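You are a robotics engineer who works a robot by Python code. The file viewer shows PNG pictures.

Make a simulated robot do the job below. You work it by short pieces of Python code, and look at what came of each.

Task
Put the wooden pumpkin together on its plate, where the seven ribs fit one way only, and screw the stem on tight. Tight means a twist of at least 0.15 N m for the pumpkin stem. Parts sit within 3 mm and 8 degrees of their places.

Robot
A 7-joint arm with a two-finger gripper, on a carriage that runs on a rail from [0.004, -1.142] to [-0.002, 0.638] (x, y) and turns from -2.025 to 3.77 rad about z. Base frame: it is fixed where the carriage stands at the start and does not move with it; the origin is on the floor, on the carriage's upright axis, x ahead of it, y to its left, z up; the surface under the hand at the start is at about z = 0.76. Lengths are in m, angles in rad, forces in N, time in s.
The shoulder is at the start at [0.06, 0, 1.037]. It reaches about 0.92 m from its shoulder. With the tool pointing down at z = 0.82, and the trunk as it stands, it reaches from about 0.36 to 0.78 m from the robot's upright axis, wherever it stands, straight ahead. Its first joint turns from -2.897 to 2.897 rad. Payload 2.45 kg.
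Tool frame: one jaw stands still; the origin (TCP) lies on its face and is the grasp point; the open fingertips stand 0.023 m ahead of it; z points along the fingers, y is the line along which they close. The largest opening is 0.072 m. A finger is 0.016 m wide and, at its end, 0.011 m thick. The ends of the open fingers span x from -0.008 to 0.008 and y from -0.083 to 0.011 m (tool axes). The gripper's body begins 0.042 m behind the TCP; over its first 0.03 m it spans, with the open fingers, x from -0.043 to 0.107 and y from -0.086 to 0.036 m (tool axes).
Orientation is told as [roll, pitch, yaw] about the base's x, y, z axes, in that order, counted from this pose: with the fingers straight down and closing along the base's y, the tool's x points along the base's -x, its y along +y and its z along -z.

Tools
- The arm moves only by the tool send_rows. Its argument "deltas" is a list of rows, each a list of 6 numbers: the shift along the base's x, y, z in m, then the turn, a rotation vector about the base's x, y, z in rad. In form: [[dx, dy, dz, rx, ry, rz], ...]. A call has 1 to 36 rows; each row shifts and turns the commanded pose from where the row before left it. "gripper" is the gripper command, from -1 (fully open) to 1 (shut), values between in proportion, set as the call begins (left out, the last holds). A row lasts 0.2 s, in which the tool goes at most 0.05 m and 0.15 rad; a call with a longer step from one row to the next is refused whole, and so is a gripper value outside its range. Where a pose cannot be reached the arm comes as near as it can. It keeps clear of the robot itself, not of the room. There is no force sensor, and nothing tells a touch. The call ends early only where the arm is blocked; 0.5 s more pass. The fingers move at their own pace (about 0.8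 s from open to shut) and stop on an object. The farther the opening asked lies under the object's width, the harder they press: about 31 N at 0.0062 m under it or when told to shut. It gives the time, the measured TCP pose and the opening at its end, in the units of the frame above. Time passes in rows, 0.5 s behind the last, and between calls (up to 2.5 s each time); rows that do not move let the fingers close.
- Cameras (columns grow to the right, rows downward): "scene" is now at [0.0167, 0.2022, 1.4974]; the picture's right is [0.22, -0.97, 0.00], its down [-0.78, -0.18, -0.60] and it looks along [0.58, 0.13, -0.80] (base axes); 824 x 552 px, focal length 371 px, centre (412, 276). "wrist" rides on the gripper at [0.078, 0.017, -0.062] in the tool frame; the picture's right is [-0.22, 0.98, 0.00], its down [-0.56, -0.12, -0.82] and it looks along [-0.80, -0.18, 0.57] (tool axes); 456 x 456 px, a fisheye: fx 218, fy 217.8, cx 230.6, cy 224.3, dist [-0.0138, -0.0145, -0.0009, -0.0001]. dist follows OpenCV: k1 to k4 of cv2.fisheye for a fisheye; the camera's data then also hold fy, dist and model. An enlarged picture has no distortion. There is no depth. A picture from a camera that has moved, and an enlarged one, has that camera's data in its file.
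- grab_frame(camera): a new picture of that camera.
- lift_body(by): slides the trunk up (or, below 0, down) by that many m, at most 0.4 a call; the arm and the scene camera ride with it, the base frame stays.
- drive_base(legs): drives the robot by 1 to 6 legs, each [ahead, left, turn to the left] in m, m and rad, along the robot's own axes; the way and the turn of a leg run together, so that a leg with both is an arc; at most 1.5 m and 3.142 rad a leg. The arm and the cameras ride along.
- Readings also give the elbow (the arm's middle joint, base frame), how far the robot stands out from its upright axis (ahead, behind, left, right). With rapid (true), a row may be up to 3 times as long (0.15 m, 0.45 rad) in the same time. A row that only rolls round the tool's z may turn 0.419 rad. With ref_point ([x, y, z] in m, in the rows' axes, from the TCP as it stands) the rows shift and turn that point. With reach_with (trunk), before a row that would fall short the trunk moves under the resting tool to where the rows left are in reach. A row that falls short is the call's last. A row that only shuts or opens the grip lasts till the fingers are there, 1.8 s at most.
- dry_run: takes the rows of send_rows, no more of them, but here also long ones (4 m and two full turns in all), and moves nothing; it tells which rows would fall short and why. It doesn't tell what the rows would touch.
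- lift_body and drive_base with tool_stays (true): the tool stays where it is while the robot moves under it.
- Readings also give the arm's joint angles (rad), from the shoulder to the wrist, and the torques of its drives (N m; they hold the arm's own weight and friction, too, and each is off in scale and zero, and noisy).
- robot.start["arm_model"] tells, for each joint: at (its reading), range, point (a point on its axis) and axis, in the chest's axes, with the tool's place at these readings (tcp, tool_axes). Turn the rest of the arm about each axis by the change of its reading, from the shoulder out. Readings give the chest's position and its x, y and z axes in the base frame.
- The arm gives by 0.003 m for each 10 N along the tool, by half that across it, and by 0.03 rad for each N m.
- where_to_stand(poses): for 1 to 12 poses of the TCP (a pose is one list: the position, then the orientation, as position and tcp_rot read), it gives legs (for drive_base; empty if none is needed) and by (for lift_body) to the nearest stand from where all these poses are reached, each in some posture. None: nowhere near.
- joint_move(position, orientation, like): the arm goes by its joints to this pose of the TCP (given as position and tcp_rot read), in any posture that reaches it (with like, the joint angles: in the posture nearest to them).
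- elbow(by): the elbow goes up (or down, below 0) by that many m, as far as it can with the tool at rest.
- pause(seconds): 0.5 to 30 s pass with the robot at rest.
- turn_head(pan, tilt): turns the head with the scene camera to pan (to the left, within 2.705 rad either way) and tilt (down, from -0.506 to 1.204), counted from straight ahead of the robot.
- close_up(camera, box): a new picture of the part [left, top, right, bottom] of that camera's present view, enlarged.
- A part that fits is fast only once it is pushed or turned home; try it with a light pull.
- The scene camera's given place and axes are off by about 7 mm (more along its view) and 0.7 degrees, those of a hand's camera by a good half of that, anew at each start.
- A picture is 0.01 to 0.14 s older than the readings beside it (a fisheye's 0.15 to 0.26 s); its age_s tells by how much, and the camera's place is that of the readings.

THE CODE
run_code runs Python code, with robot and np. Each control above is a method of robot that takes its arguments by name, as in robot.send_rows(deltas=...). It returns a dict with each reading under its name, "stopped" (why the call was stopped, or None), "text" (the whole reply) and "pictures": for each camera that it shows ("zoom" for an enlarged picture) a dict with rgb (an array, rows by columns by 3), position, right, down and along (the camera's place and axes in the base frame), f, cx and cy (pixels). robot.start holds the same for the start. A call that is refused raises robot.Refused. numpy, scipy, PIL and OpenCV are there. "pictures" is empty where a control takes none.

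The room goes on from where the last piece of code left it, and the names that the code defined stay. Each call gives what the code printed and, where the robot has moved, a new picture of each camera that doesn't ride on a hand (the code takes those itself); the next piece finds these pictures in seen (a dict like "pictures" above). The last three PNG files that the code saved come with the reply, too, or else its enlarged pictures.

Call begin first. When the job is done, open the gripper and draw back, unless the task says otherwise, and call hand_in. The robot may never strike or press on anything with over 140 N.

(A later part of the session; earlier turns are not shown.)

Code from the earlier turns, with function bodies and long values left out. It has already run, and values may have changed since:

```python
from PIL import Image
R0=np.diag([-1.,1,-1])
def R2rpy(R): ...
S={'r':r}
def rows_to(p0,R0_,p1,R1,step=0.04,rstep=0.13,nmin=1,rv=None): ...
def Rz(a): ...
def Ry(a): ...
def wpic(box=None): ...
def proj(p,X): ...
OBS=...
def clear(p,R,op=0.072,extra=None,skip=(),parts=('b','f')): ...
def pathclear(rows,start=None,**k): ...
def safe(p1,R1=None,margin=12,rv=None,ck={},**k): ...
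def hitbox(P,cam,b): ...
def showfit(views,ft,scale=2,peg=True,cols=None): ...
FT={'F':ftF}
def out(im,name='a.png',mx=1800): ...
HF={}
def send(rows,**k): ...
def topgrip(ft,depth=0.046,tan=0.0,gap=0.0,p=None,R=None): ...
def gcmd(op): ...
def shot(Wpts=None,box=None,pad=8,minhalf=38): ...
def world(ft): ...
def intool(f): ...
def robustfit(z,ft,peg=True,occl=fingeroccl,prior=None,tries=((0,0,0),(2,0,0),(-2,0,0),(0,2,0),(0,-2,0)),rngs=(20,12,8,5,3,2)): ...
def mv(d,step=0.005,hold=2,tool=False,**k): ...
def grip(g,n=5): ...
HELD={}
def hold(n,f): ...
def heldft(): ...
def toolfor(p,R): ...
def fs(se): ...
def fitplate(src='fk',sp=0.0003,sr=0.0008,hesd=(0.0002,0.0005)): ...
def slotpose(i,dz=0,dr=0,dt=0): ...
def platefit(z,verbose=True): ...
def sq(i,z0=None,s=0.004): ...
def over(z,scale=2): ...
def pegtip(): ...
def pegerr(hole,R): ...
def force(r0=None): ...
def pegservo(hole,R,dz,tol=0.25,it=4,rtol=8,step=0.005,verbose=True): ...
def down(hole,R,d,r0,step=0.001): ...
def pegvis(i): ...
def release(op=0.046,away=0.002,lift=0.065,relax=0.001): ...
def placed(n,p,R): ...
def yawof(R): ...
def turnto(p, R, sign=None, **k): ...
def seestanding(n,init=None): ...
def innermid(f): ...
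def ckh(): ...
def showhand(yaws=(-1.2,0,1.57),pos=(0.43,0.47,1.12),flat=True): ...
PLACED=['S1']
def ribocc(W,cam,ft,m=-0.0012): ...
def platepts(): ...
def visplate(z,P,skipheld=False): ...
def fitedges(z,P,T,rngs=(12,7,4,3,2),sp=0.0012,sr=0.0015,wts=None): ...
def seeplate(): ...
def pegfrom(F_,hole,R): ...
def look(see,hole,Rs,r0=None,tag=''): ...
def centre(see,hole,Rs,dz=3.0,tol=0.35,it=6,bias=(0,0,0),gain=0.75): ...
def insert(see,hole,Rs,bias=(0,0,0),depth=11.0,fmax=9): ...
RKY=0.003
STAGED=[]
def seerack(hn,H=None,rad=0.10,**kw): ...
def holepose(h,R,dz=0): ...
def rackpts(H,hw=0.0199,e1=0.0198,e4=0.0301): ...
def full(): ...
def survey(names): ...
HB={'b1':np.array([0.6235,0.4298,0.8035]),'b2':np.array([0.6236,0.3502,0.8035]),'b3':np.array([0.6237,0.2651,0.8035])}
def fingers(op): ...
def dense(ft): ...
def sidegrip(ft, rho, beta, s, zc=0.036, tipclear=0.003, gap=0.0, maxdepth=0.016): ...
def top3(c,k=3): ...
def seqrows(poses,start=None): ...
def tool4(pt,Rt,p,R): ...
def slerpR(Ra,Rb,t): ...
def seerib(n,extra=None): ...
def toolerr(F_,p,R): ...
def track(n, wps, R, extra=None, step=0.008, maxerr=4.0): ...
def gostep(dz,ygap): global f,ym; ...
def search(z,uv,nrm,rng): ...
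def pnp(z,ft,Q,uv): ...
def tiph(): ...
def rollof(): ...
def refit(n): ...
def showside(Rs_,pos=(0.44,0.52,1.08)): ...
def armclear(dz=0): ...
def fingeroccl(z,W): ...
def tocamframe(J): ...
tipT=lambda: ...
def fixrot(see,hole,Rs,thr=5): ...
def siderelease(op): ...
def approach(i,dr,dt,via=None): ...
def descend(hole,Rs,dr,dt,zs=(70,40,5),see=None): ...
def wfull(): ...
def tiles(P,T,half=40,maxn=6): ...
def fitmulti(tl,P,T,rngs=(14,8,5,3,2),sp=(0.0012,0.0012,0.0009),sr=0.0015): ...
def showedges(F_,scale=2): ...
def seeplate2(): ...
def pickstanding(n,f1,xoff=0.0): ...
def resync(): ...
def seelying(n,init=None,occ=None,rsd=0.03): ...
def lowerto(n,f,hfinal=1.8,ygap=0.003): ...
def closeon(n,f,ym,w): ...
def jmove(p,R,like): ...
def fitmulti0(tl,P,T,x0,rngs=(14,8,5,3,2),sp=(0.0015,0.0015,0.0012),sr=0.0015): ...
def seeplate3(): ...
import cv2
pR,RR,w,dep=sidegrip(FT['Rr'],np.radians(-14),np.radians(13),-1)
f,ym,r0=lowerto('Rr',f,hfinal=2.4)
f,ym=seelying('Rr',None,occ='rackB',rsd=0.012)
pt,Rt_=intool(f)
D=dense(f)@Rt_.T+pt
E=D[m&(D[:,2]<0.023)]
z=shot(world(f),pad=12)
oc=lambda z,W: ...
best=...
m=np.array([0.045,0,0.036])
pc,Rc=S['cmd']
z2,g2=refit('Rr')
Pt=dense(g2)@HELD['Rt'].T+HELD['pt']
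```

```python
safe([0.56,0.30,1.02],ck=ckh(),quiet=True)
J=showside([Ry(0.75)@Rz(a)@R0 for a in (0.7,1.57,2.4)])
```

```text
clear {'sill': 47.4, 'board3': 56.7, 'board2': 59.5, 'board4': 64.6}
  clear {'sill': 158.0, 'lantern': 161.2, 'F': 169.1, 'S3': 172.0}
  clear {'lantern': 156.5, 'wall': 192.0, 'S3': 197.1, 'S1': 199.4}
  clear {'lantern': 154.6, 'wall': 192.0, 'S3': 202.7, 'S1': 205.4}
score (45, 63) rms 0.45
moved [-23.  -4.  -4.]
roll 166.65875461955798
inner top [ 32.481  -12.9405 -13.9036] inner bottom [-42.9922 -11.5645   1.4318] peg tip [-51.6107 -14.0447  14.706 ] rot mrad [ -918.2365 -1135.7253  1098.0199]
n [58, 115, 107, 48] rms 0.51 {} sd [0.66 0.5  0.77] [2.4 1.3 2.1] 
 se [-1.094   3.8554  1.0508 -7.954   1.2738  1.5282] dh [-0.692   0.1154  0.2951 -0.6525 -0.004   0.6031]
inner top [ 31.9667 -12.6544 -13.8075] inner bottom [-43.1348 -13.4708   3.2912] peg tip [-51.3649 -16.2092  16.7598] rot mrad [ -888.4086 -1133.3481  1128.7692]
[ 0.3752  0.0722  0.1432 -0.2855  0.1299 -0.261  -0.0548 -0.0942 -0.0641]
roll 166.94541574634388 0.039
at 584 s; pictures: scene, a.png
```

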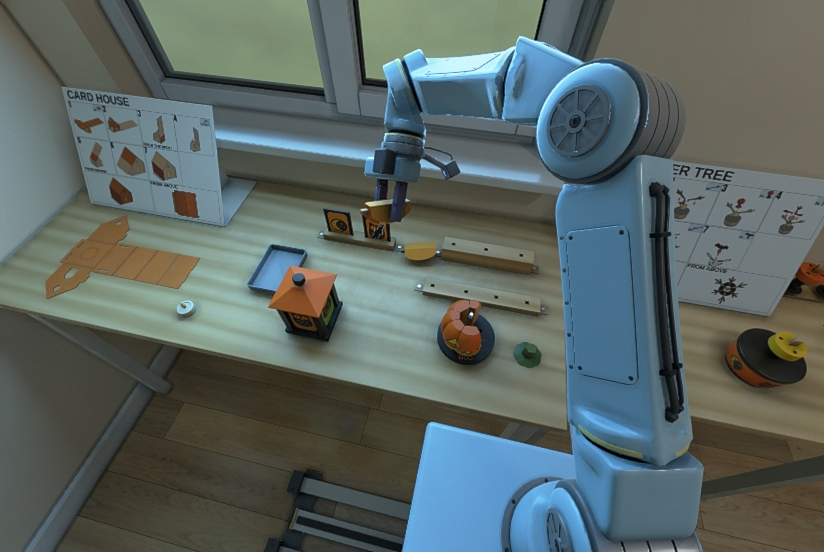

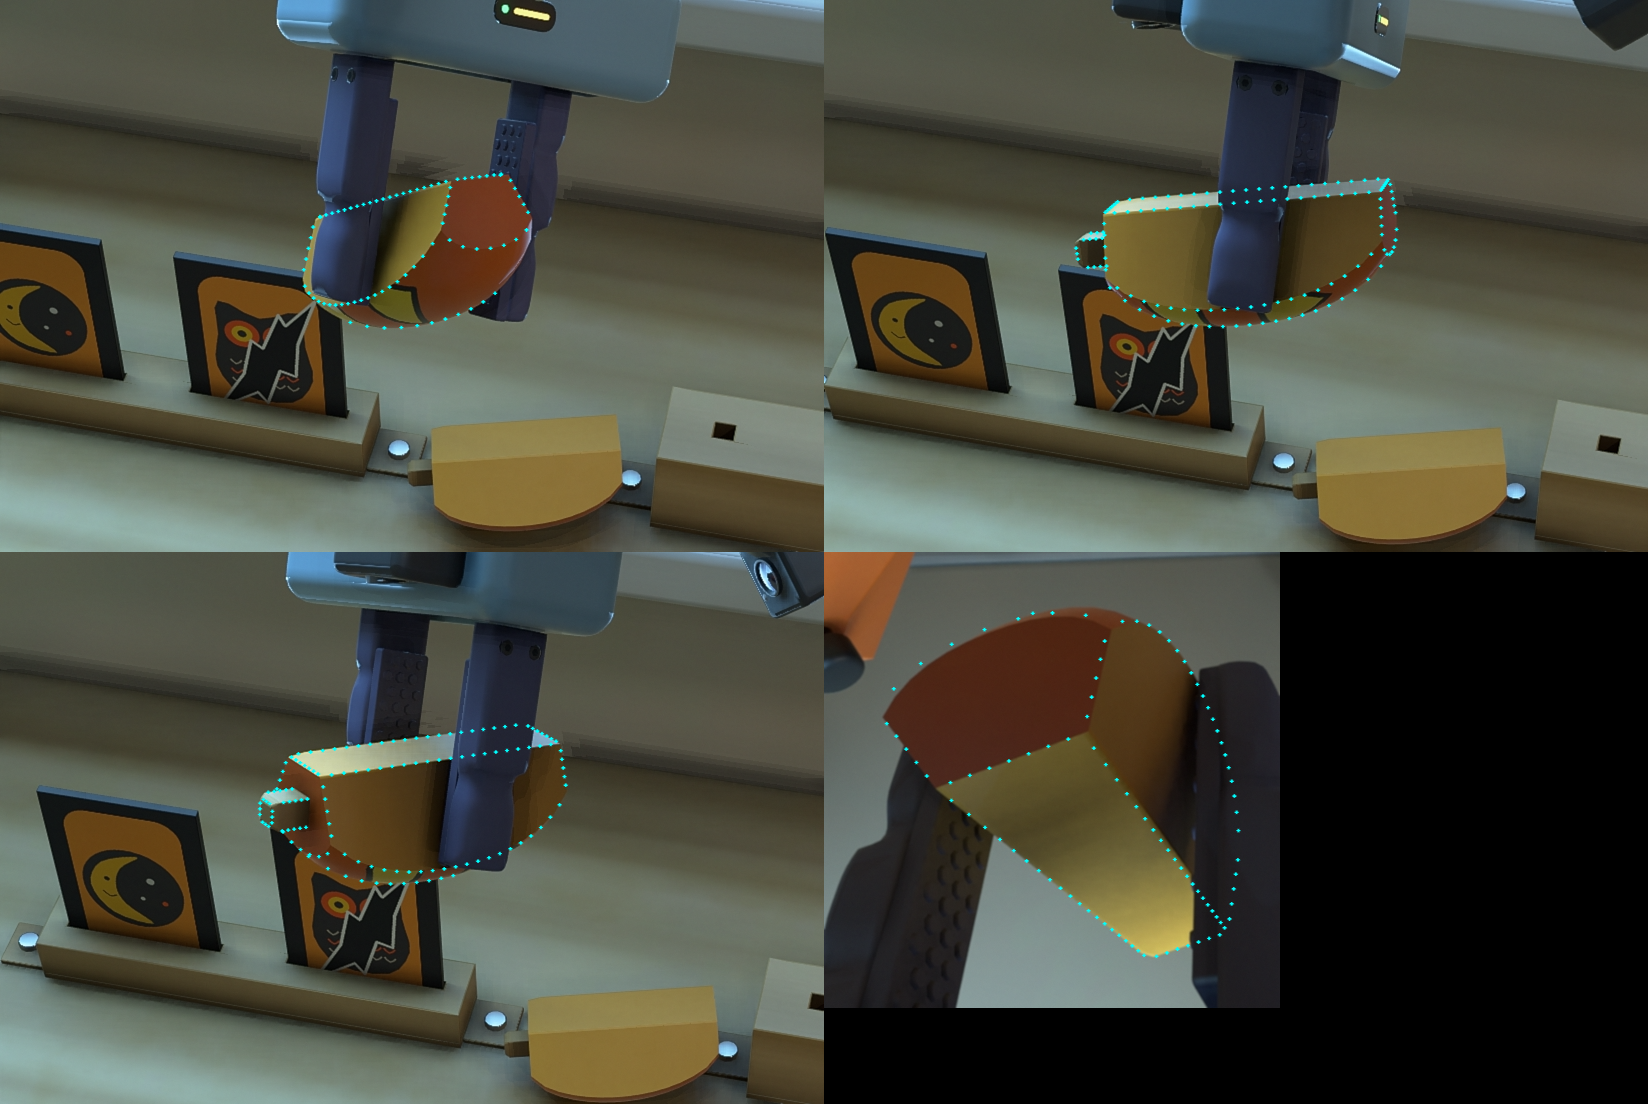

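```python
HELD['pt'],HELD['Rt']=tocamframe(J)
for nm,H in (('b',HB),('f',HF)):
  for hn in H:
    for k in (-1,0,1):
        Rs=Rz(RKY+k*np.pi/2); p0_,R0_=toolfor(*holepose(H[hn],Rs,0.0))
        print(hn,k,np.round(p0_,3),np.round(R0_[:,2],2),'wrist',np.round(p0_-0.185*R0_[:,2],3),top3(clear(p0_,R0_,op=0.05),3))
```

```text
b1 -1 [0.609 0.438 0.846] [-0.22 -0.95 -0.22] wrist [0.65  0.614 0.887] {'cards': -22.6, 'L': 10.8, 'rackB': 29.0}
b1 0 [0.615 0.416 0.846] [ 0.95 -0.22 -0.22] wrist [0.44  0.456 0.887] {'S3': 1.6, 'S1': 3.6, 'B': 18.7}
b1 1 [0.638 0.422 0.846] [ 0.22  0.95 -0.22] wrist [0.597 0.246 0.887] {'rackB': 8.7, 'L': 32.6, 'table': 52.9}
b2 -1 [0.609 0.358 0.846] [-0.22 -0.95 -0.22] wrist [0.65  0.534 0.887] {'cards': -7.4, 'rackB': 8.7, 'L': 25.1}
b2 0 [0.615 0.336 0.846] [ 0.95 -0.22 -0.22] wrist [0.44  0.376 0.887] {'S3': -14.9, 'F': -13.2, 'S1': -7.3}
b2 1 [0.638 0.342 0.846] [ 0.22  0.95 -0.22] wrist [0.597 0.166 0.887] {'tree': -0.1, 'board1': -0.1, 'board2': 6.4}
b3 -1 [0.609 0.273 0.846] [-0.22 -0.95 -0.22] wrist [0.65  0.449 0.887] {'rackB': 8.7, 'sill': 32.2, 'L': 36.6}
b3 0 [0.615 0.251 0.846] [ 0.95 -0.22 -0.22] wrist [0.44  0.291 0.887] {'F': 10.6, 'rod': 19.0, 'S2': 25.0}
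b3 1 [0.638 0.257 0.846] [ 0.22  0.95 -0.22] wrist [0.597 0.081 0.887] {'tree': -21.5, 'board1': -17.9, 'board2': -10.7}
h1 -1 [0.494 0.467 0.819] [-0.22 -0.95 -0.22] wrist [0.535 0.643 0.86 ] {'L': 2.4, 'cards': 8.8, 'table': 26.1}
h1 0 [0.5   0.445 0.819] [ 0.95 -0.22 -0.22] wrist [0.324 0.486 0.86 ] {'S1': 8.4, 'S3': 12.9, 'B': 14.3}
h1 1 [0.523 0.451 0.819] [ 0.22  0.95 -0.22] wrist [0.482 0.275 0.86 ] {'S3': -17.2, 'F': 3.1, 'rackF': 8.6}
h2 -1 [0.494 0.388 0.819] [-0.22 -0.95 -0.22] wrist [0.535 0.563 0.86 ] {'rackF': 8.6, 'cards': 8.6, 'L': 15.4}
h2 0 [0.5   0.365 0.819] [ 0.95 -0.22 -0.22] wrist [0.325 0.406 0.86 ] {'S3': -20.2, 'S2': -16.9, 'B': -14.3}
h2 1 [0.523 0.371 0.819] [ 0.22  0.95 -0.22] wrist [0.482 0.195 0.86 ] {'F': -7.7, 'S3': 8.0, 'rackF': 8.6}
h3 -1 [0.495 0.318 0.819] [-0.22 -0.95 -0.22] wrist [0.535 0.493 0.86 ] {'rackF': 8.6, 'L': 16.5, 'rackB': 19.2}
h3 0 [0.501 0.295 0.819] [ 0.95 -0.22 -0.22] wrist [0.325 0.336 0.86 ] {'S2': -15.2, 'F': -14.2, 'S3': -7.9}
h3 1 [0.523 0.301 0.819] [ 0.22  0.95 -0.22] wrist [0.482 0.126 0.86 ] {'tree': -40.6, 'rackF': 8.6, 'F': 16.7}
h4 -1 [0.495 0.248 0.819] [-0.22 -0.95 -0.22] wrist [0.535 0.424 0.86 ] {'rackF': 8.6, 'rackB': 19.0, 'L': 21.1}
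h4 0 [0.501 0.225 0.819] [ 0.95 -0.22 -0.22] wrist [0.325 0.266 0.86 ] {'stem': -6.7, 'S2': 18.7, 'table': 26.1}
h4 1 [0.523 0.231 0.819] [ 0.22  0.95 -0.22] wrist [0.483 0.056 0.86 ] {'tree': -48.7, 'stem': 22.8, 'table': 26.1}
at 584 s; pictures: none, as the robot has not moved
```

```python
hole=HB['b3']; Rs=Rz(RKY-np.pi/2)
pi_,Ri_=toolfor(*holepose(hole,Rs,0.019)); print(pi_,Ri_)
safe([0.55,0.36,1.05],Rz(0.3)@R0,ck=ckh(),quiet=True); print(S['r']['joint angles'])
pc,Rc=S['cmd']; rows=rows_to(pc,Rc,pi_+[0,0,0.16],Ri_); print(len(rows),rows[0],pathclear(rows,**ckh())); 
print(robot.dry_run(deltas=rows+[[0,0,-0.045,0,0,0]]*4)['text'])
print(robot.where_to_stand(poses=[list(map(float,np.r_[pi_,R2rpy(Ri_)]))])['text'])
```

```text
[0.6094 0.2733 0.8647] [[-0.0399 -0.9747 -0.22  ]
 [-0.2193  0.2233 -0.9497]
 [ 0.9748  0.0103 -0.2227]]
  clear {'lantern': 157.5, 'sill': 168.1, 'S3': 186.8, 'wall': 187.1}
[-0.443, 0.501, -0.159, 1.649, -0.229, 1.171, -0.37]
13 [0.004571354111733287, -0.0066724440836626025, -0.0019490878800073523, -0.07857027380198664, 0.07385944252920472, 0.06800890520872349] {'sill': 90.6, 'wall': 104.3, 'board4': 124.8, 'board3': 132.0}
every row is in reach
legs: [[-0.0013, 0.1556, 0.0]]
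by: -0.1
at 587 s; pictures: scene
```

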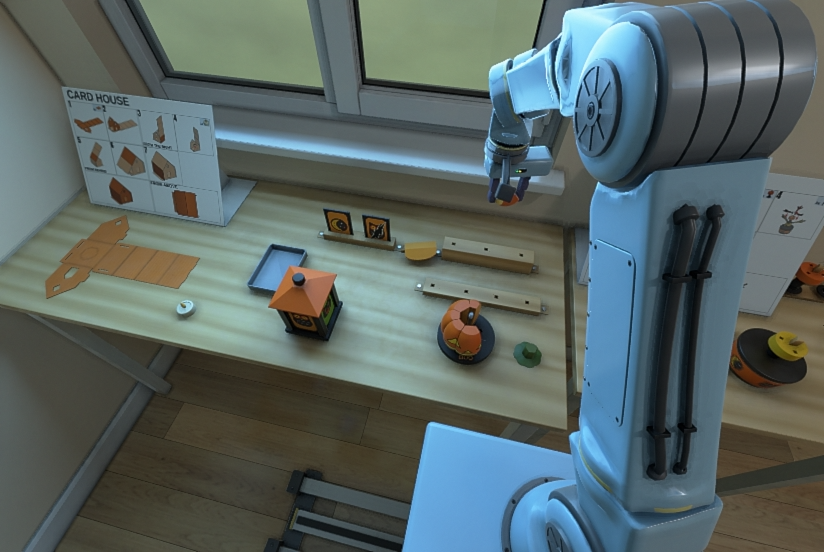

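```python
safe(pi_+[0,0,0.16],Ri_,rstep=0.1,ck=ckh(),hold=2); armclear(0); armclear(-0.18)
```

```text
clear {'sill': 90.6, 'wall': 104.3, 'board4': 124.8, 'board3': 132.0}
t 591.3 p [0.6108, 0.2744, 1.0226] rpy [0.039, 1.345, 1.383] op 0.0386 q [-0.632, 1.035, -0.447, 1.223, -1.464, 2.138, -1.662] stop None
  err mm,rad [ 1.3724  1.1418 -2.0619] [ 0.0006 -0.0018 -0.0006]
elbow [0.3663 0.3971 1.2154] wrist [0.6509 0.4484 1.064 ] {'sill': 104.3, 'wall': 114.1, 'cards': 186.8}
elbow [0.3663 0.3971 1.2154] wrist [0.6509 0.4484 1.064 ] {'rackB': 25.7, 'L': 30.7, 'sill': 35.3}
at 591 s; pictures: scene
```

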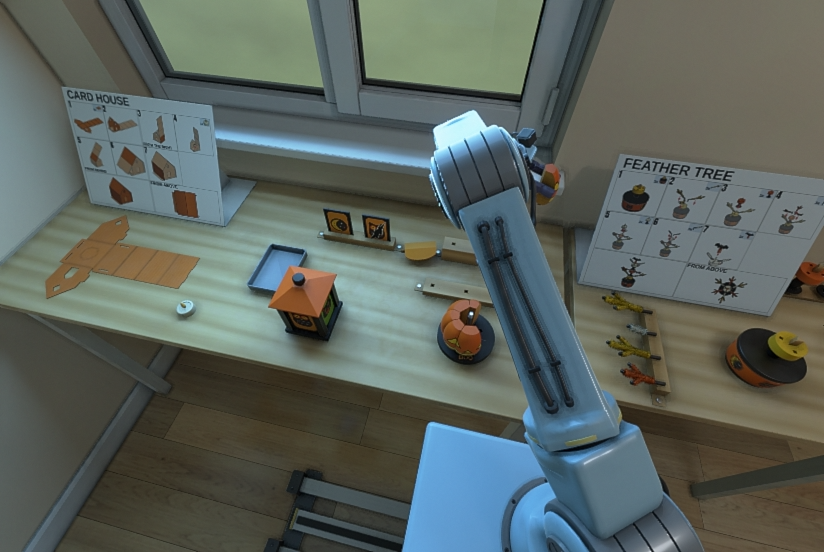

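```python
zo=J['tv'][-1]; print([k for k in zo.keys()])
z=shot(world(heldft())); 
out(np.hstack([showfit([z],heldft()),np.array(Image.fromarray(zo['rgb']).resize((912,912)))]))
```

```text
['position', 'right', 'down', 'along', 'f', 'cx', 'cy', 'age_s', 'rgb', 'avg', 'op', 'sm']
at 591 s; pictures: a.png
```

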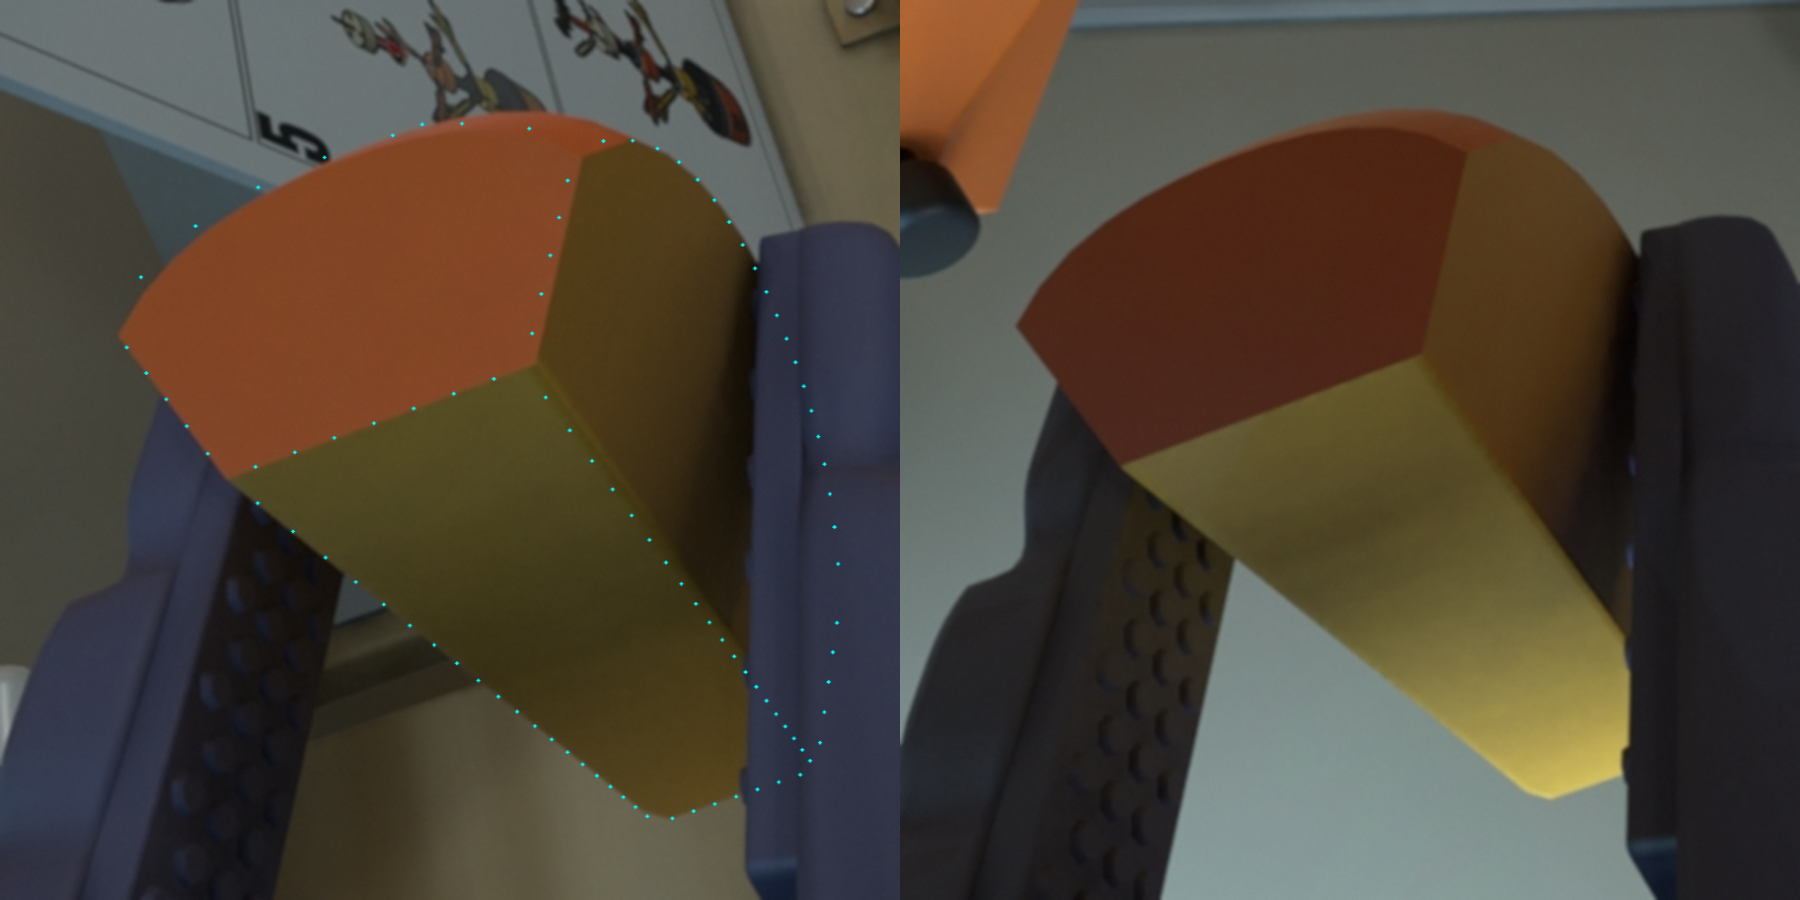

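```python
safe(pi_+[0,0,0.06],Ri_,ck=ckh(),step=0.025,hold=1,quiet=True); armclear(-0.08); r0=S['r']
safe(pi_+[0,0,0.03],Ri_,ck=ckh(),margin=8,step=0.01,hold=1,quiet=True); print(force(r0))
safe(pi_+[0,0,0.012],Ri_,ck=ckh(),margin=8,step=0.006,hold=2,quiet=True); armclear(-0.03); print(force(r0))
see=seerack('b3',HB,rad=0.12,e1=0.0247,e4=0.030)
e,er=look(see,hole,Rs); print(S['F']['x']*1000,S['F']['sd']*1000)
out(showedges(S['F']))
```

```text
clear {'sill': 39.3, 'rackB': 67.8, 'cards': 101.5, 'wall': 111.5}
elbow [0.3926 0.3987 1.1568] wrist [0.6512 0.4457 0.9632] {'rackB': 24.9, 'L': 30.6, 'sill': 35.2}
  clear {'sill': 32.1, 'rackB': 37.8, 'table': 82.0, 'L': 83.4}
[ 1.3 -0.4 -0.9]
  clear {'rackB': 19.8, 'sill': 31.5, 'table': 64.0, 'L': 65.8}
elbow [0.4023 0.4003 1.1213] wrist [0.6517 0.4486 0.9163] {'rackB': 28.0, 'L': 33.0, 'sill': 34.2}
[ 0.5  0.2 -0.2]
 peg r,t,z [-2.92  1.16 19.45] rot [ 0.1 -3.5 -2.4] good 4/5 F None dz -1.0
Traceback (most recent call last):
  File "code128", line 6, in <module>
    e,er=look(see,hole,Rs); print(S['F']['x']*1000,S['F']['sd']*1000)
                                                   ~~~~~~^^^^^^
KeyError: 'sd'
at 595 s; pictures: scene, 1341_zoom.png
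```

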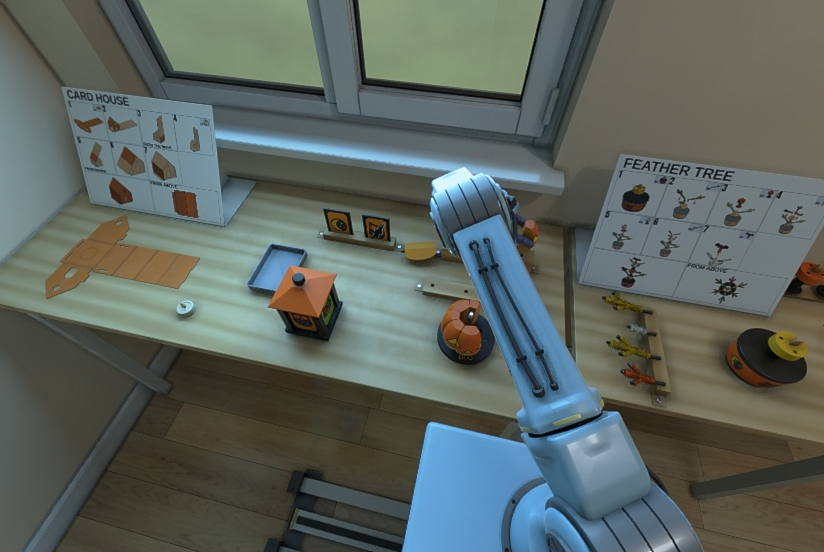

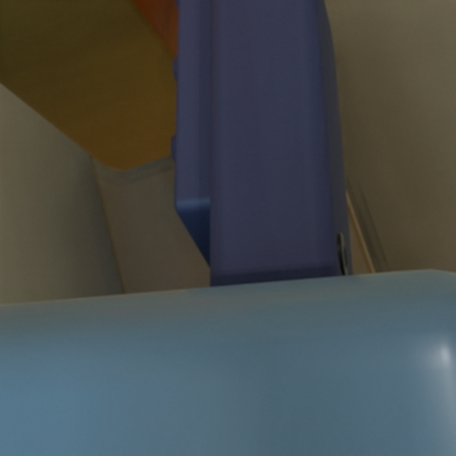

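```python
zf=wpic(); wf=wfull(); im=np.array(Image.fromarray(zf['rgb']).resize((1368,1368)))
for H,kw in ((HB,dict(e1=0.0247,e4=0.030)),(HF,{})):
    P,T,kd=rackpts(H,**kw)
    for q in proj(wf,P)*3+1: cv2.circle(im,(int(q[0]),int(q[1])),1,(0,255,0),-1)
out(im)
```

```text
at 595 s; pictures: a.png
```

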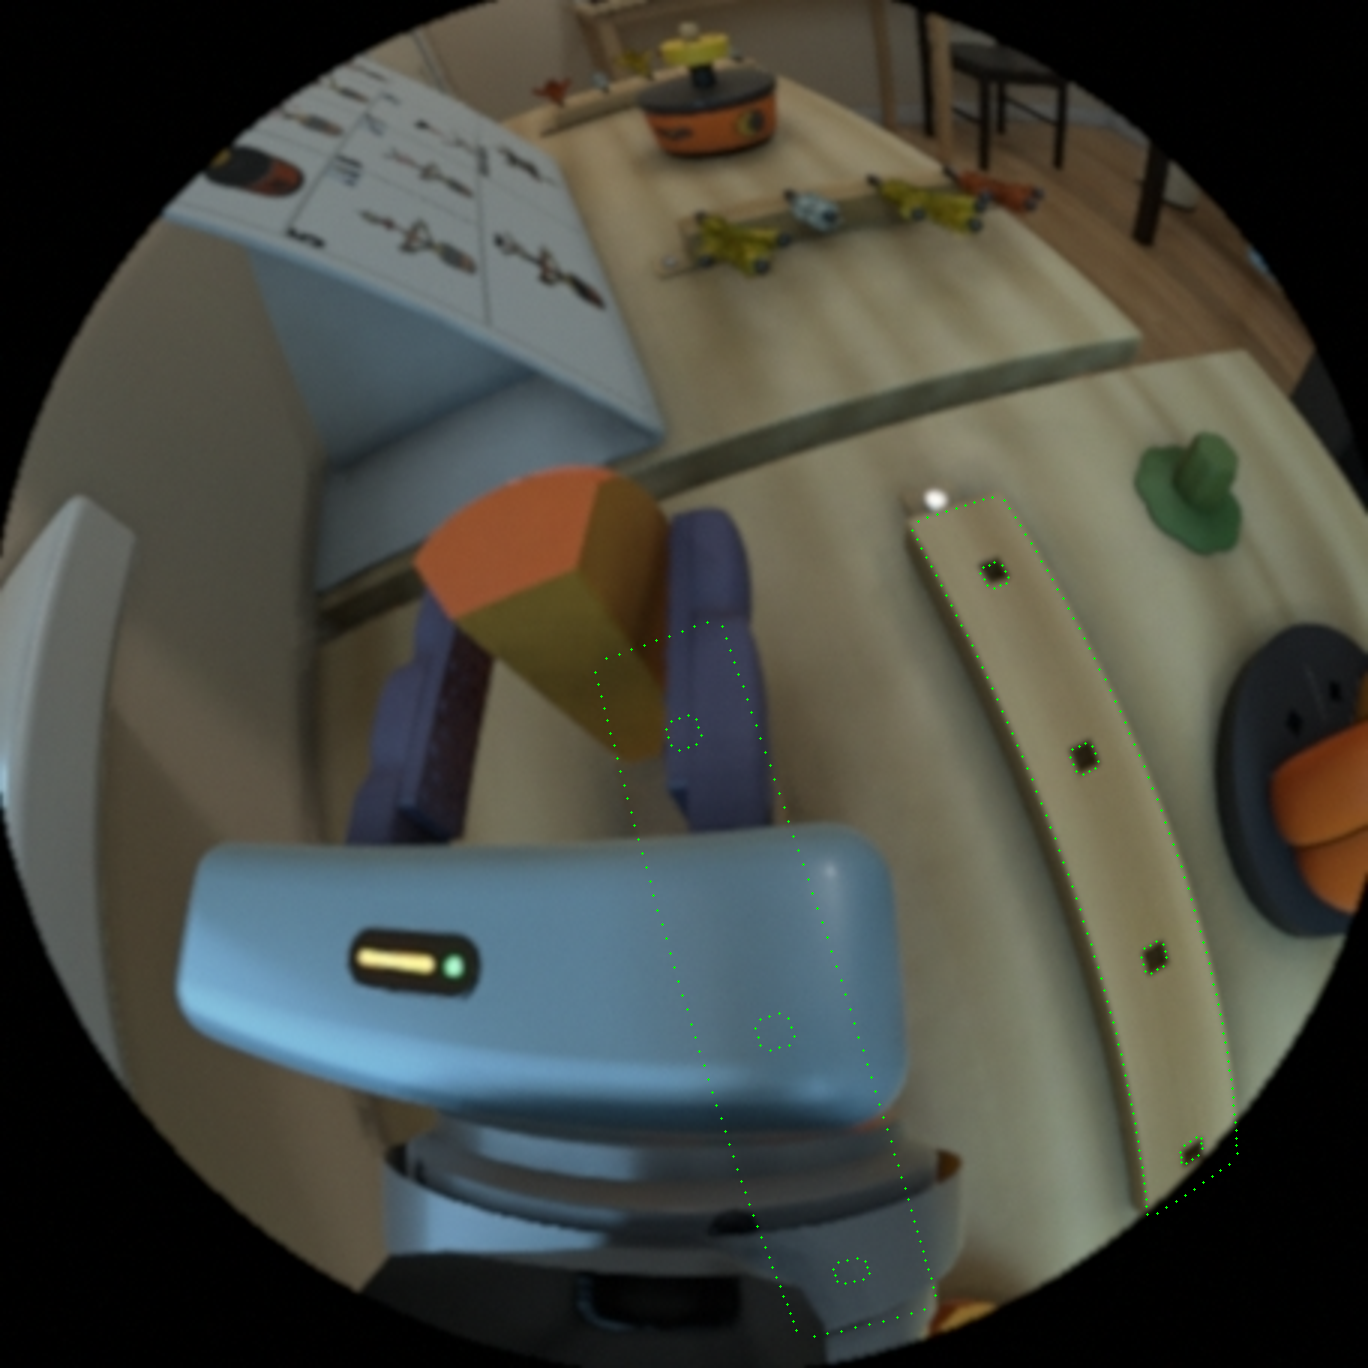

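```python
def seeracks():
    P,T,kd=rackpts(HF); P2,T2,kd2=rackpts(HB,e1=0.0247,e4=0.030); P=np.vstack([P,P2]); T=np.vstack([T,T2]); kd=np.r_[kd,kd2]
    wf=wfull(); cam=wf['position']; uv=proj(wf,P)
    vis=~fingeroccl(wf,P)&(np.hypot(uv[:,0]-230.6,uv[:,1]-224.3)<200)&~((uv[:,1]>272)&(uv[:,0]<325))
    if HELD: vis&=~ribocc(P,cam,heldft(),-0.003)
    for n in STAGED+PLACED: vis&=~ribocc(P,cam,FT[n],-0.003)
    P,T=P[vis],T[vis]; tl=tiles(P,T,maxn=6); best=None
    starts=[S.get('x4',np.zeros(6)),np.zeros(6)]+[np.r_[d,0,0,0]*0.0015 for d in ((1,0,0),(-1,0,0),(0,1,0),(0,-1,0),(0,0,1),(0,0,-1))]
    for k,x0 in enumerate(starts):
        F_=fitmulti0(tl,P,T,x0,rngs=(9,6,4,3,2) if k!=1 else (14,8,5,3,2))
        if best is None or F_['good'].sum()>best['good'].sum(): best=F_
        if k>=1 and best['good'].mean()>0.7: break
    S['x4']=best['x']; return best
e,er=look(seeracks,hole,Rs); print(S['F']['x']*1000,S['F']['sd']*1000)
out(showedges(S['F']))
```

```text
peg r,t,z [-3.24  1.7  17.17] rot [-0.1 -4.4 -1.9] good 143/146 F None dz -1.0
[-0.5664  0.3191 -1.872  -0.216  -0.793   0.5819] [0.1558 0.2341 0.2242 1.3112 1.4062 0.8376]
at 595 s; pictures: a.png
```

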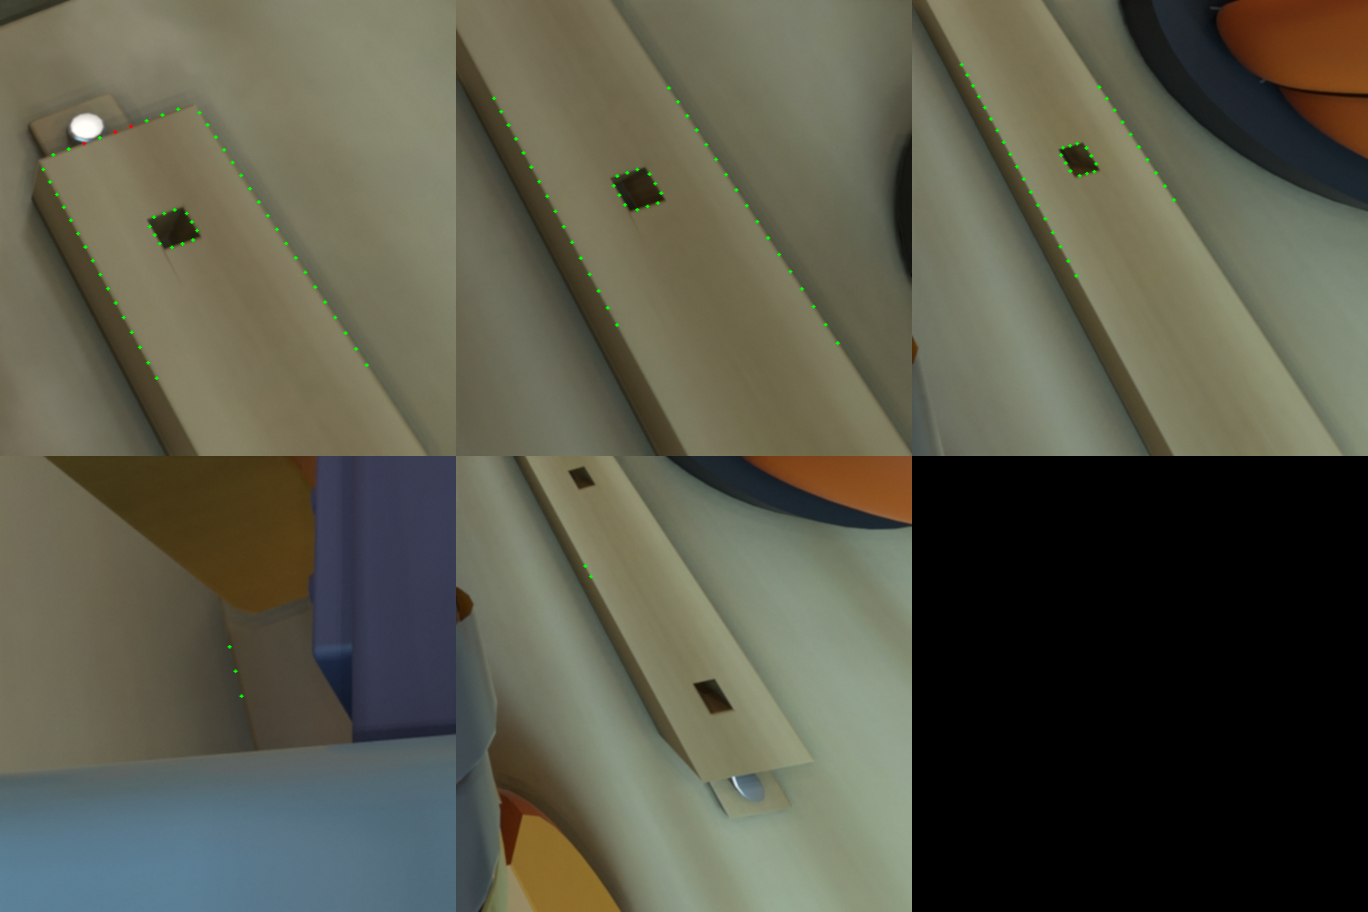

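```python
mv([-e[0]/1000*0.9,-e[1]/1000*0.9,-(e[2]-7)/1000],step=0.005,hold=1)
fixrot(seeracks,hole,Rs)
c_ok=centre(seeracks,hole,Rs); print(c_ok)
if c_ok:
    ok=insert(seeracks,hole,Rs,fmax=5); print(ok)
z=shot(world(heldft())); out(showfit([z],heldft()))
```

```text
r peg r,t,z [-0.2  -0.19  6.55] rot [-0.4 -2.5 -1.1] good 135/139 F None dz -1.5
c peg r,t,z [-0.19 -0.2   6.54] rot [-0.4 -2.5 -1.1] good 137/139 F None dz -1.5
c peg r,t,z [0.4  0.48 5.11] rot [-0.5 -2.9 -1.8] good 136/139 F None dz -1.2
c peg r,t,z [0.3  0.52 3.37] rot [-0.6 -2.5 -0.5] good 133/138 F None dz -1.7
c peg r,t,z [-0.23  0.44  2.09] rot [ 0.5 -1.6 -1.3] good 135/140 F None dz -1.5
c peg r,t,z [-0.18 -0.63  2.26] rot [ 1.1 -3.6 -1.3] good 134/139 F None dz -0.6
c peg r,t,z [-0.25 -0.26  3.28] rot [ 0.4 -4.5 -1.4] good 134/138 F None dz -0.0
True
i peg r,t,z [-0.25 -0.26  3.27] rot [ 0.4 -4.5 -1.4] good 133/138 F None dz -0.0
i peg r,t,z [-0.25 -0.19  2.7 ] rot [ 0.1 -2.8 -1.3] good 135/140 F [0. 0. 0.] dz -0.7
i peg r,t,z [-0.22 -0.08  0.66] rot [ 0.1 -2.9 -1.3] good 135/138 F [-1.2  0.1 -0.4] dz -1.1
i peg r,t,z [-0.18  0.03 -1.64] rot [-1.8 -1.   0.7] good 133/139 F [-0.9 -0.1 -0.9] dz -0.7
i peg r,t,z [ 0.28 -0.   -3.3 ] rot [-0.9 -3.2  1. ] good 132/137 F [-3.5 -1.6  0.6] dz 0.1
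i peg r,t,z [ 0.16  0.03 -6.48] rot [-2.3 -4.4  1.2] good 132/136 F [-2.9 -0.9 -1.8] dz -1.4
i peg r,t,z [ 0.25  0.05 -8.74] rot [-5.2 -6.   1.3] good 132/135 F [-1.8  0.1 -5.4] dz 0.2
BLOCKED 0.6
False
at 605 s; pictures: scene, a.png
```

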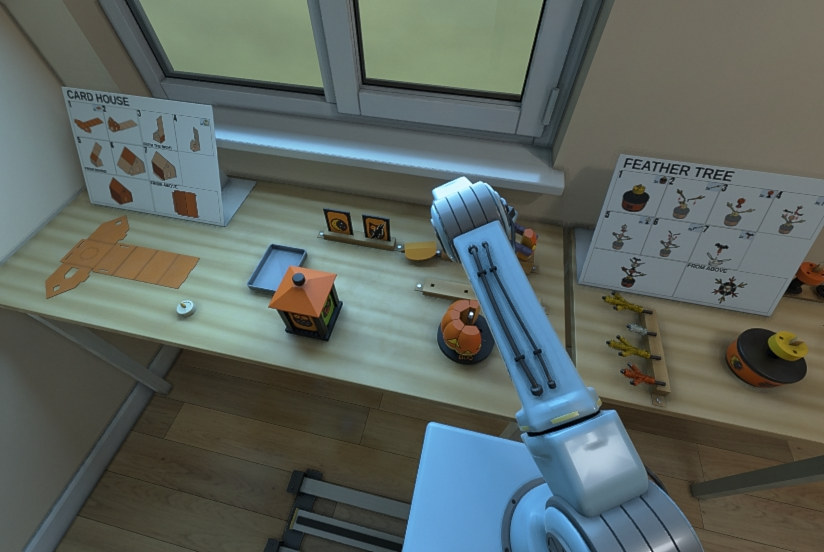

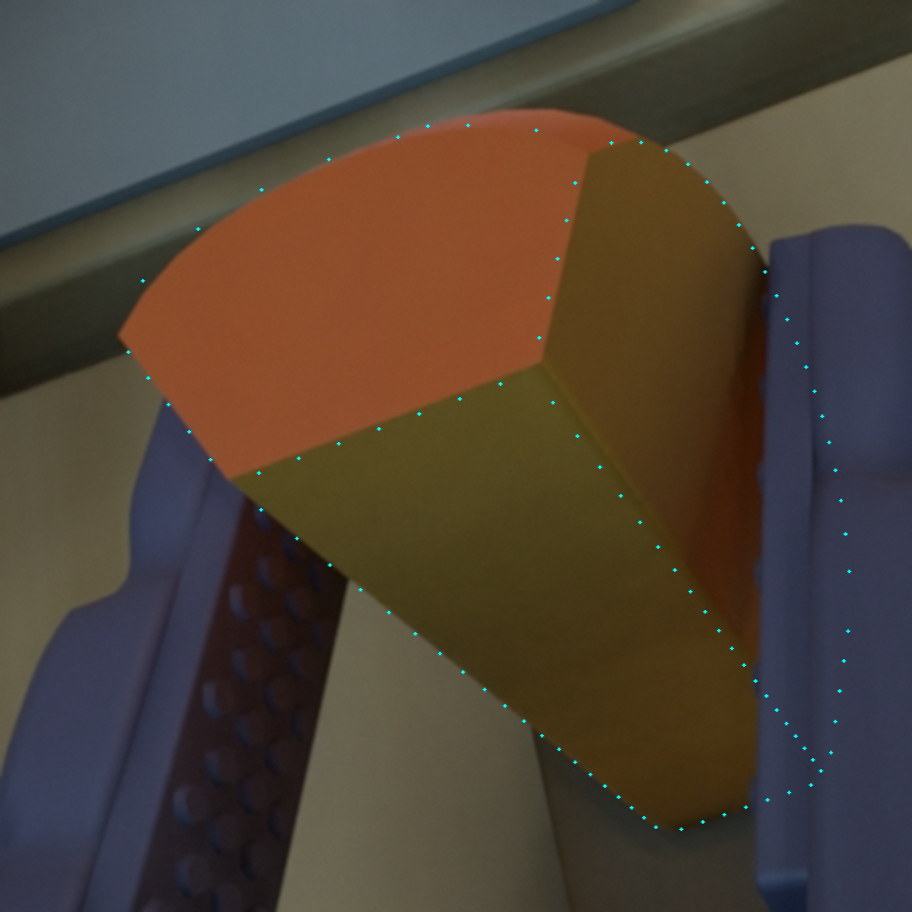

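```python
mv([0,0,0.0008],hold=0); send([[0.]*6]*3,gripper=gcmd(0.052)); print('opening',S['r']['opening'])
mv([0,0.005,0],tool=True,hold=1); mv([0,0,0.075],step=0.012,hold=0); mv([0,0,0.07],step=0.025,hold=1)
placed('Rr',*holepose(hole,Rs)); STAGED.append('Rr')
pg,Rg=topgrip(FT['Rr'],gap=0.003); print(pg,R2rpy(Rg))
safe([0.60,0.30,1.02],Rg,ck=dict(op=0.054),rstep=0.1)
safe(pg+[0,0,0.062],Rg,ck=dict(op=0.054),hold=3,margin=6,gripper=gcmd(0.052))
z,f1=seestanding('Rr'); out(showfit([z],f1,peg=False))
```

```text
opening 0.0517
[0.6237 0.2796 0.8575] [0.    0.    0.003]
  clear {'sill': 74.2, 'wall': 85.5, 'Rr': 95.1, 'board4': 111.6}
t 613.7 p [0.6021, 0.302, 1.0177] rpy [0.005, -0.002, 0.001] op 0.0517 q [-0.321, 0.611, -0.19, 1.559, -0.18, 1.154, -0.229] stop None
  err mm,rad [ 2.1  2.  -2.3] [ 0.005 -0.002 -0.002]
  clear {'Rr': 16.3, 'sill': 78.9, 'board3': 81.6, 'board2': 86.9}
t 614.9 p [0.6272, 0.28, 0.9191] rpy [0.005, 0.0, 0.003] op 0.0517 q [-0.253, 0.789, -0.159, 1.557, -0.089, 0.942, -0.225] stop None
  err mm,rad [ 3.5438  0.3946 -0.4277] [0.005 0.    0.   ]
score (67, 84) rms 0.41
inner top [ 3.0937 -3.5163 36.849 ] inner bottom [  3.1334  -3.6889 113.8765] peg tip [  3.068  -15.3189 124.8936] rot mrad [ 2.2396  0.5222 -6.1291]
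at 615 s; pictures: scene, a.png
```

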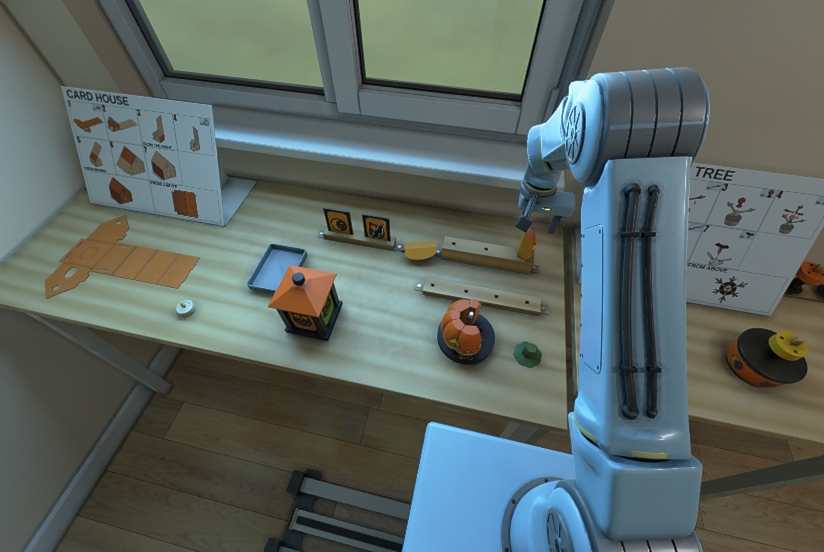

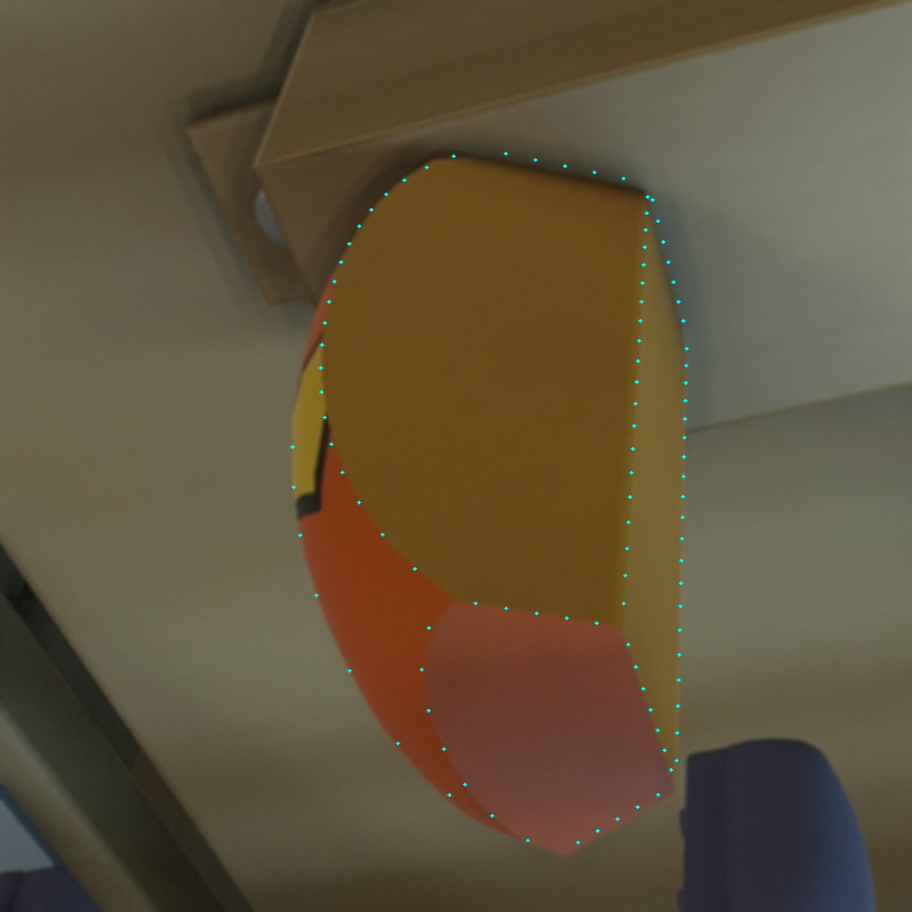

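```python
pickstanding('Rr',f1,xoff=0.0025)
```

```text
score (51, 70) rms 0.49
inner top [  1.7705  -4.5545 -23.5023] inner bottom [ 1.8263 -4.6184 53.5253] peg tip [  1.7753 -16.2329  64.5588] rot mrad [ 0.8275  0.726  -5.0836]
opening 0.0418
opening 0.0338
score (48, 65) rms 0.51
inner top [  3.0668   0.7802 -22.4718] inner bottom [ 3.1403  0.7842 54.5559] peg tip [  3.0934 -10.8205  65.5996] rot mrad [-0.0548  0.9543 -4.9476]
at 620 s; pictures: scene, a.png
```

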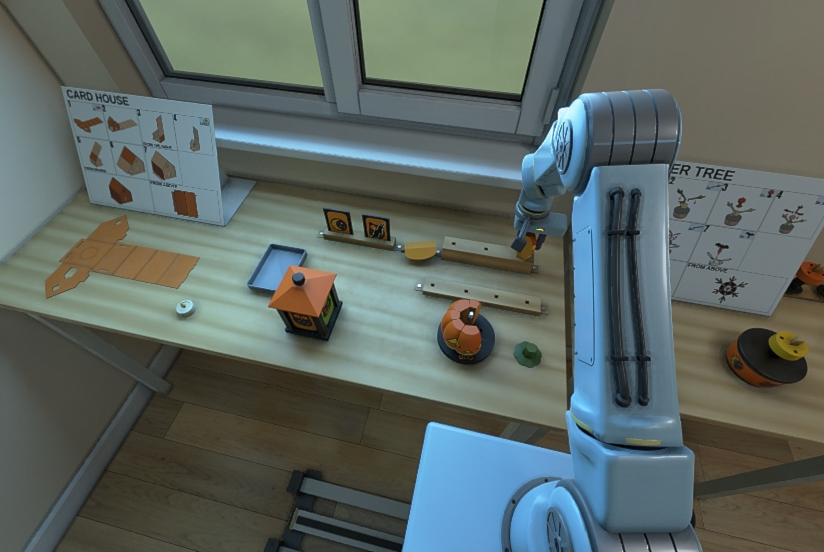

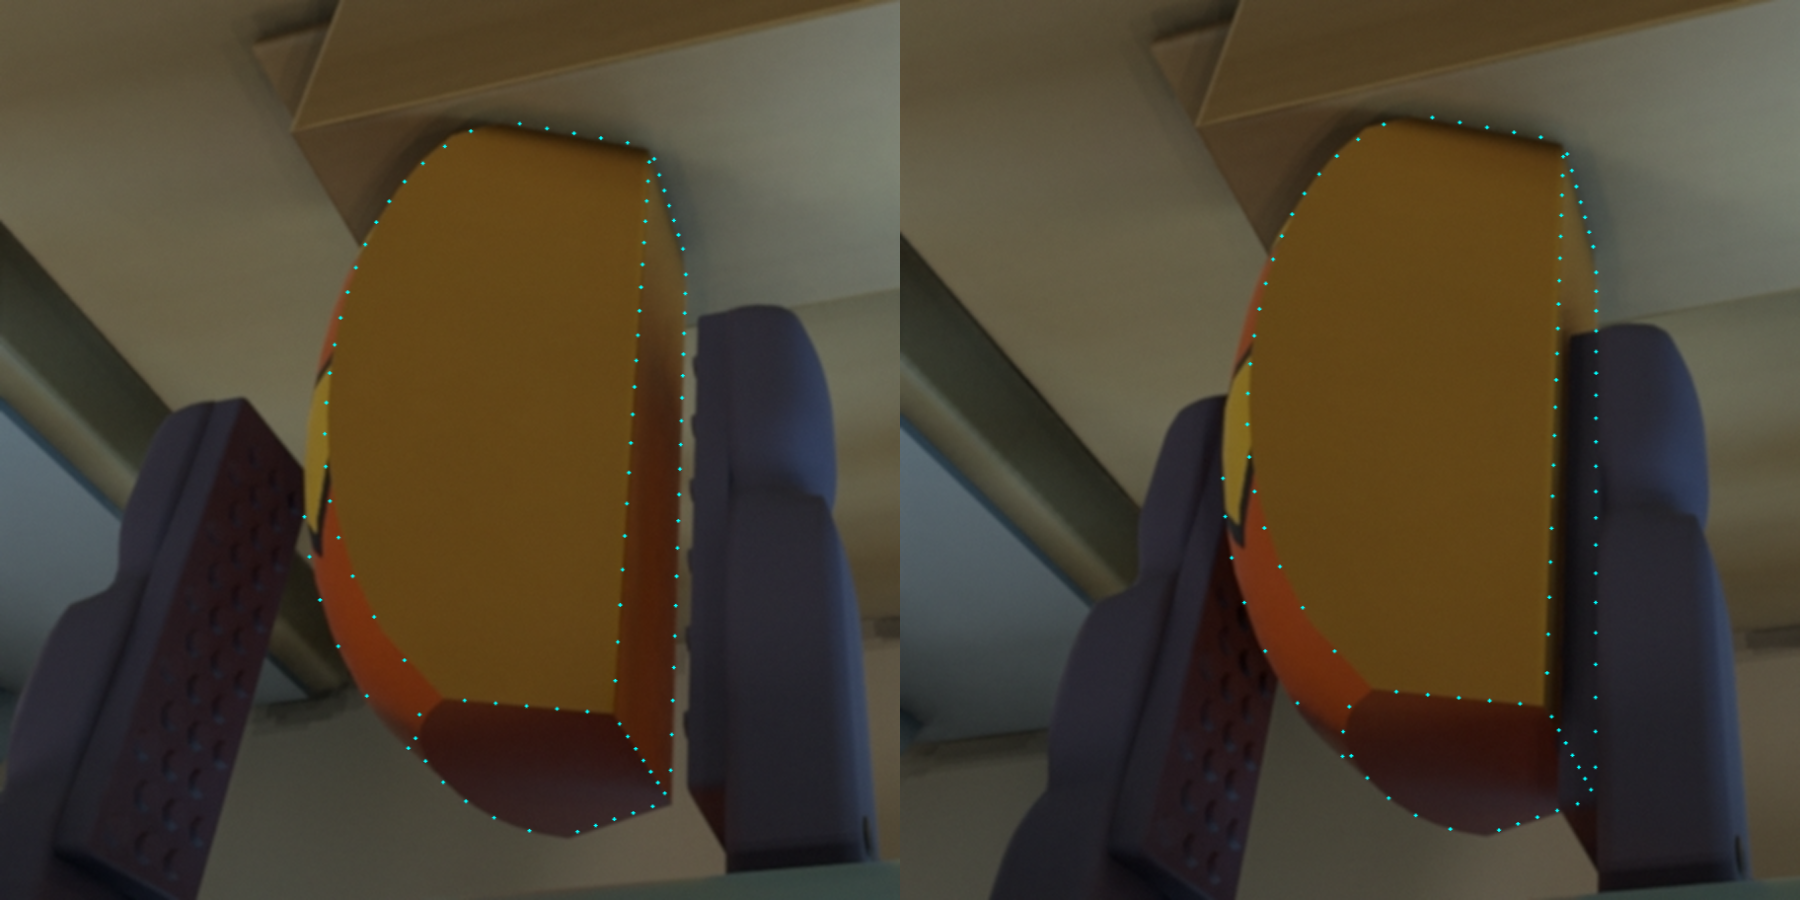

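```python
STAGED.remove('Rr'); r0=S['r']
mv([0,0,0.018],step=0.004,hold=1); print(force(r0),S['r']['opening'])
mv([0,0,0.09],step=0.025,hold=0)
J=showhand(yaws=(1.57,0.4))
hole,Rs=approach(1,4,2)
```

```text
[ 0.7  0.5 -0.8] 0.0338
  clear {'board4': 98.7, 'rackB': 105.5, 'sill': 106.2, 'board3': 107.4}
  clear {'S1': 205.4, 'S3': 206.8, 'B': 209.1, 'rod': 209.7}
inner top [  3.0668   0.7802 -22.4718] inner bottom [ 3.1403  0.7842 54.5559] peg tip [  3.0934 -10.8205  65.5996] rot mrad [-0.0548  0.9543 -4.9476]
n [100, 103, 75] rms 0.51 {} sd [0.23 0.17 0.22] [1.2 1.5 2.2] 
 se [-0.932   3.712   2.2163 -7.7772  1.5136  2.6205] dh [-0.0008  0.0551 -0.0001  0.073   0.0351 -0.0149]
inner top [  2.9961   0.8226 -22.4296] inner bottom [ 2.8095  0.6616 54.5977] peg tip [  2.7351 -10.9668  65.6164] rot mrad [ 2.0942 -2.4173 -4.1123]
[-0.3396 -0.2364  0.2386  0.0791  0.3374 -0.1127]
  clear {'rod': 44.7, 'S2': 48.9, 'F': 59.9, 'B': 61.3}
t 630.3 p [0.3901, 0.3404, 0.9631] rpy [0.005, 0.004, -0.52] op 0.0338 q [-0.59, 0.335, -0.206, 2.292, -0.009, 0.609, 0.632] stop None
  err mm,rad [ 1.1366  1.126  -5.1304] [ 0.0033 -0.0001  0.0009]
elbow [0.2244 0.2896 1.3963] wrist [0.3907 0.3386 1.1197] {'rod': 89.3, 'S2': 101.5, 'F': 103.7}
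r peg r,t,z [  2.71   2.41 100.5 ] rot [3.  1.4 0.6] good 88/90 F None dz -4.5
 peg r,t,z [  2.71   2.41 100.49] rot [3.  1.4 0.5] good 88/90 F None dz -4.5
at 631 s; pictures: scene, a.png, b.png
```

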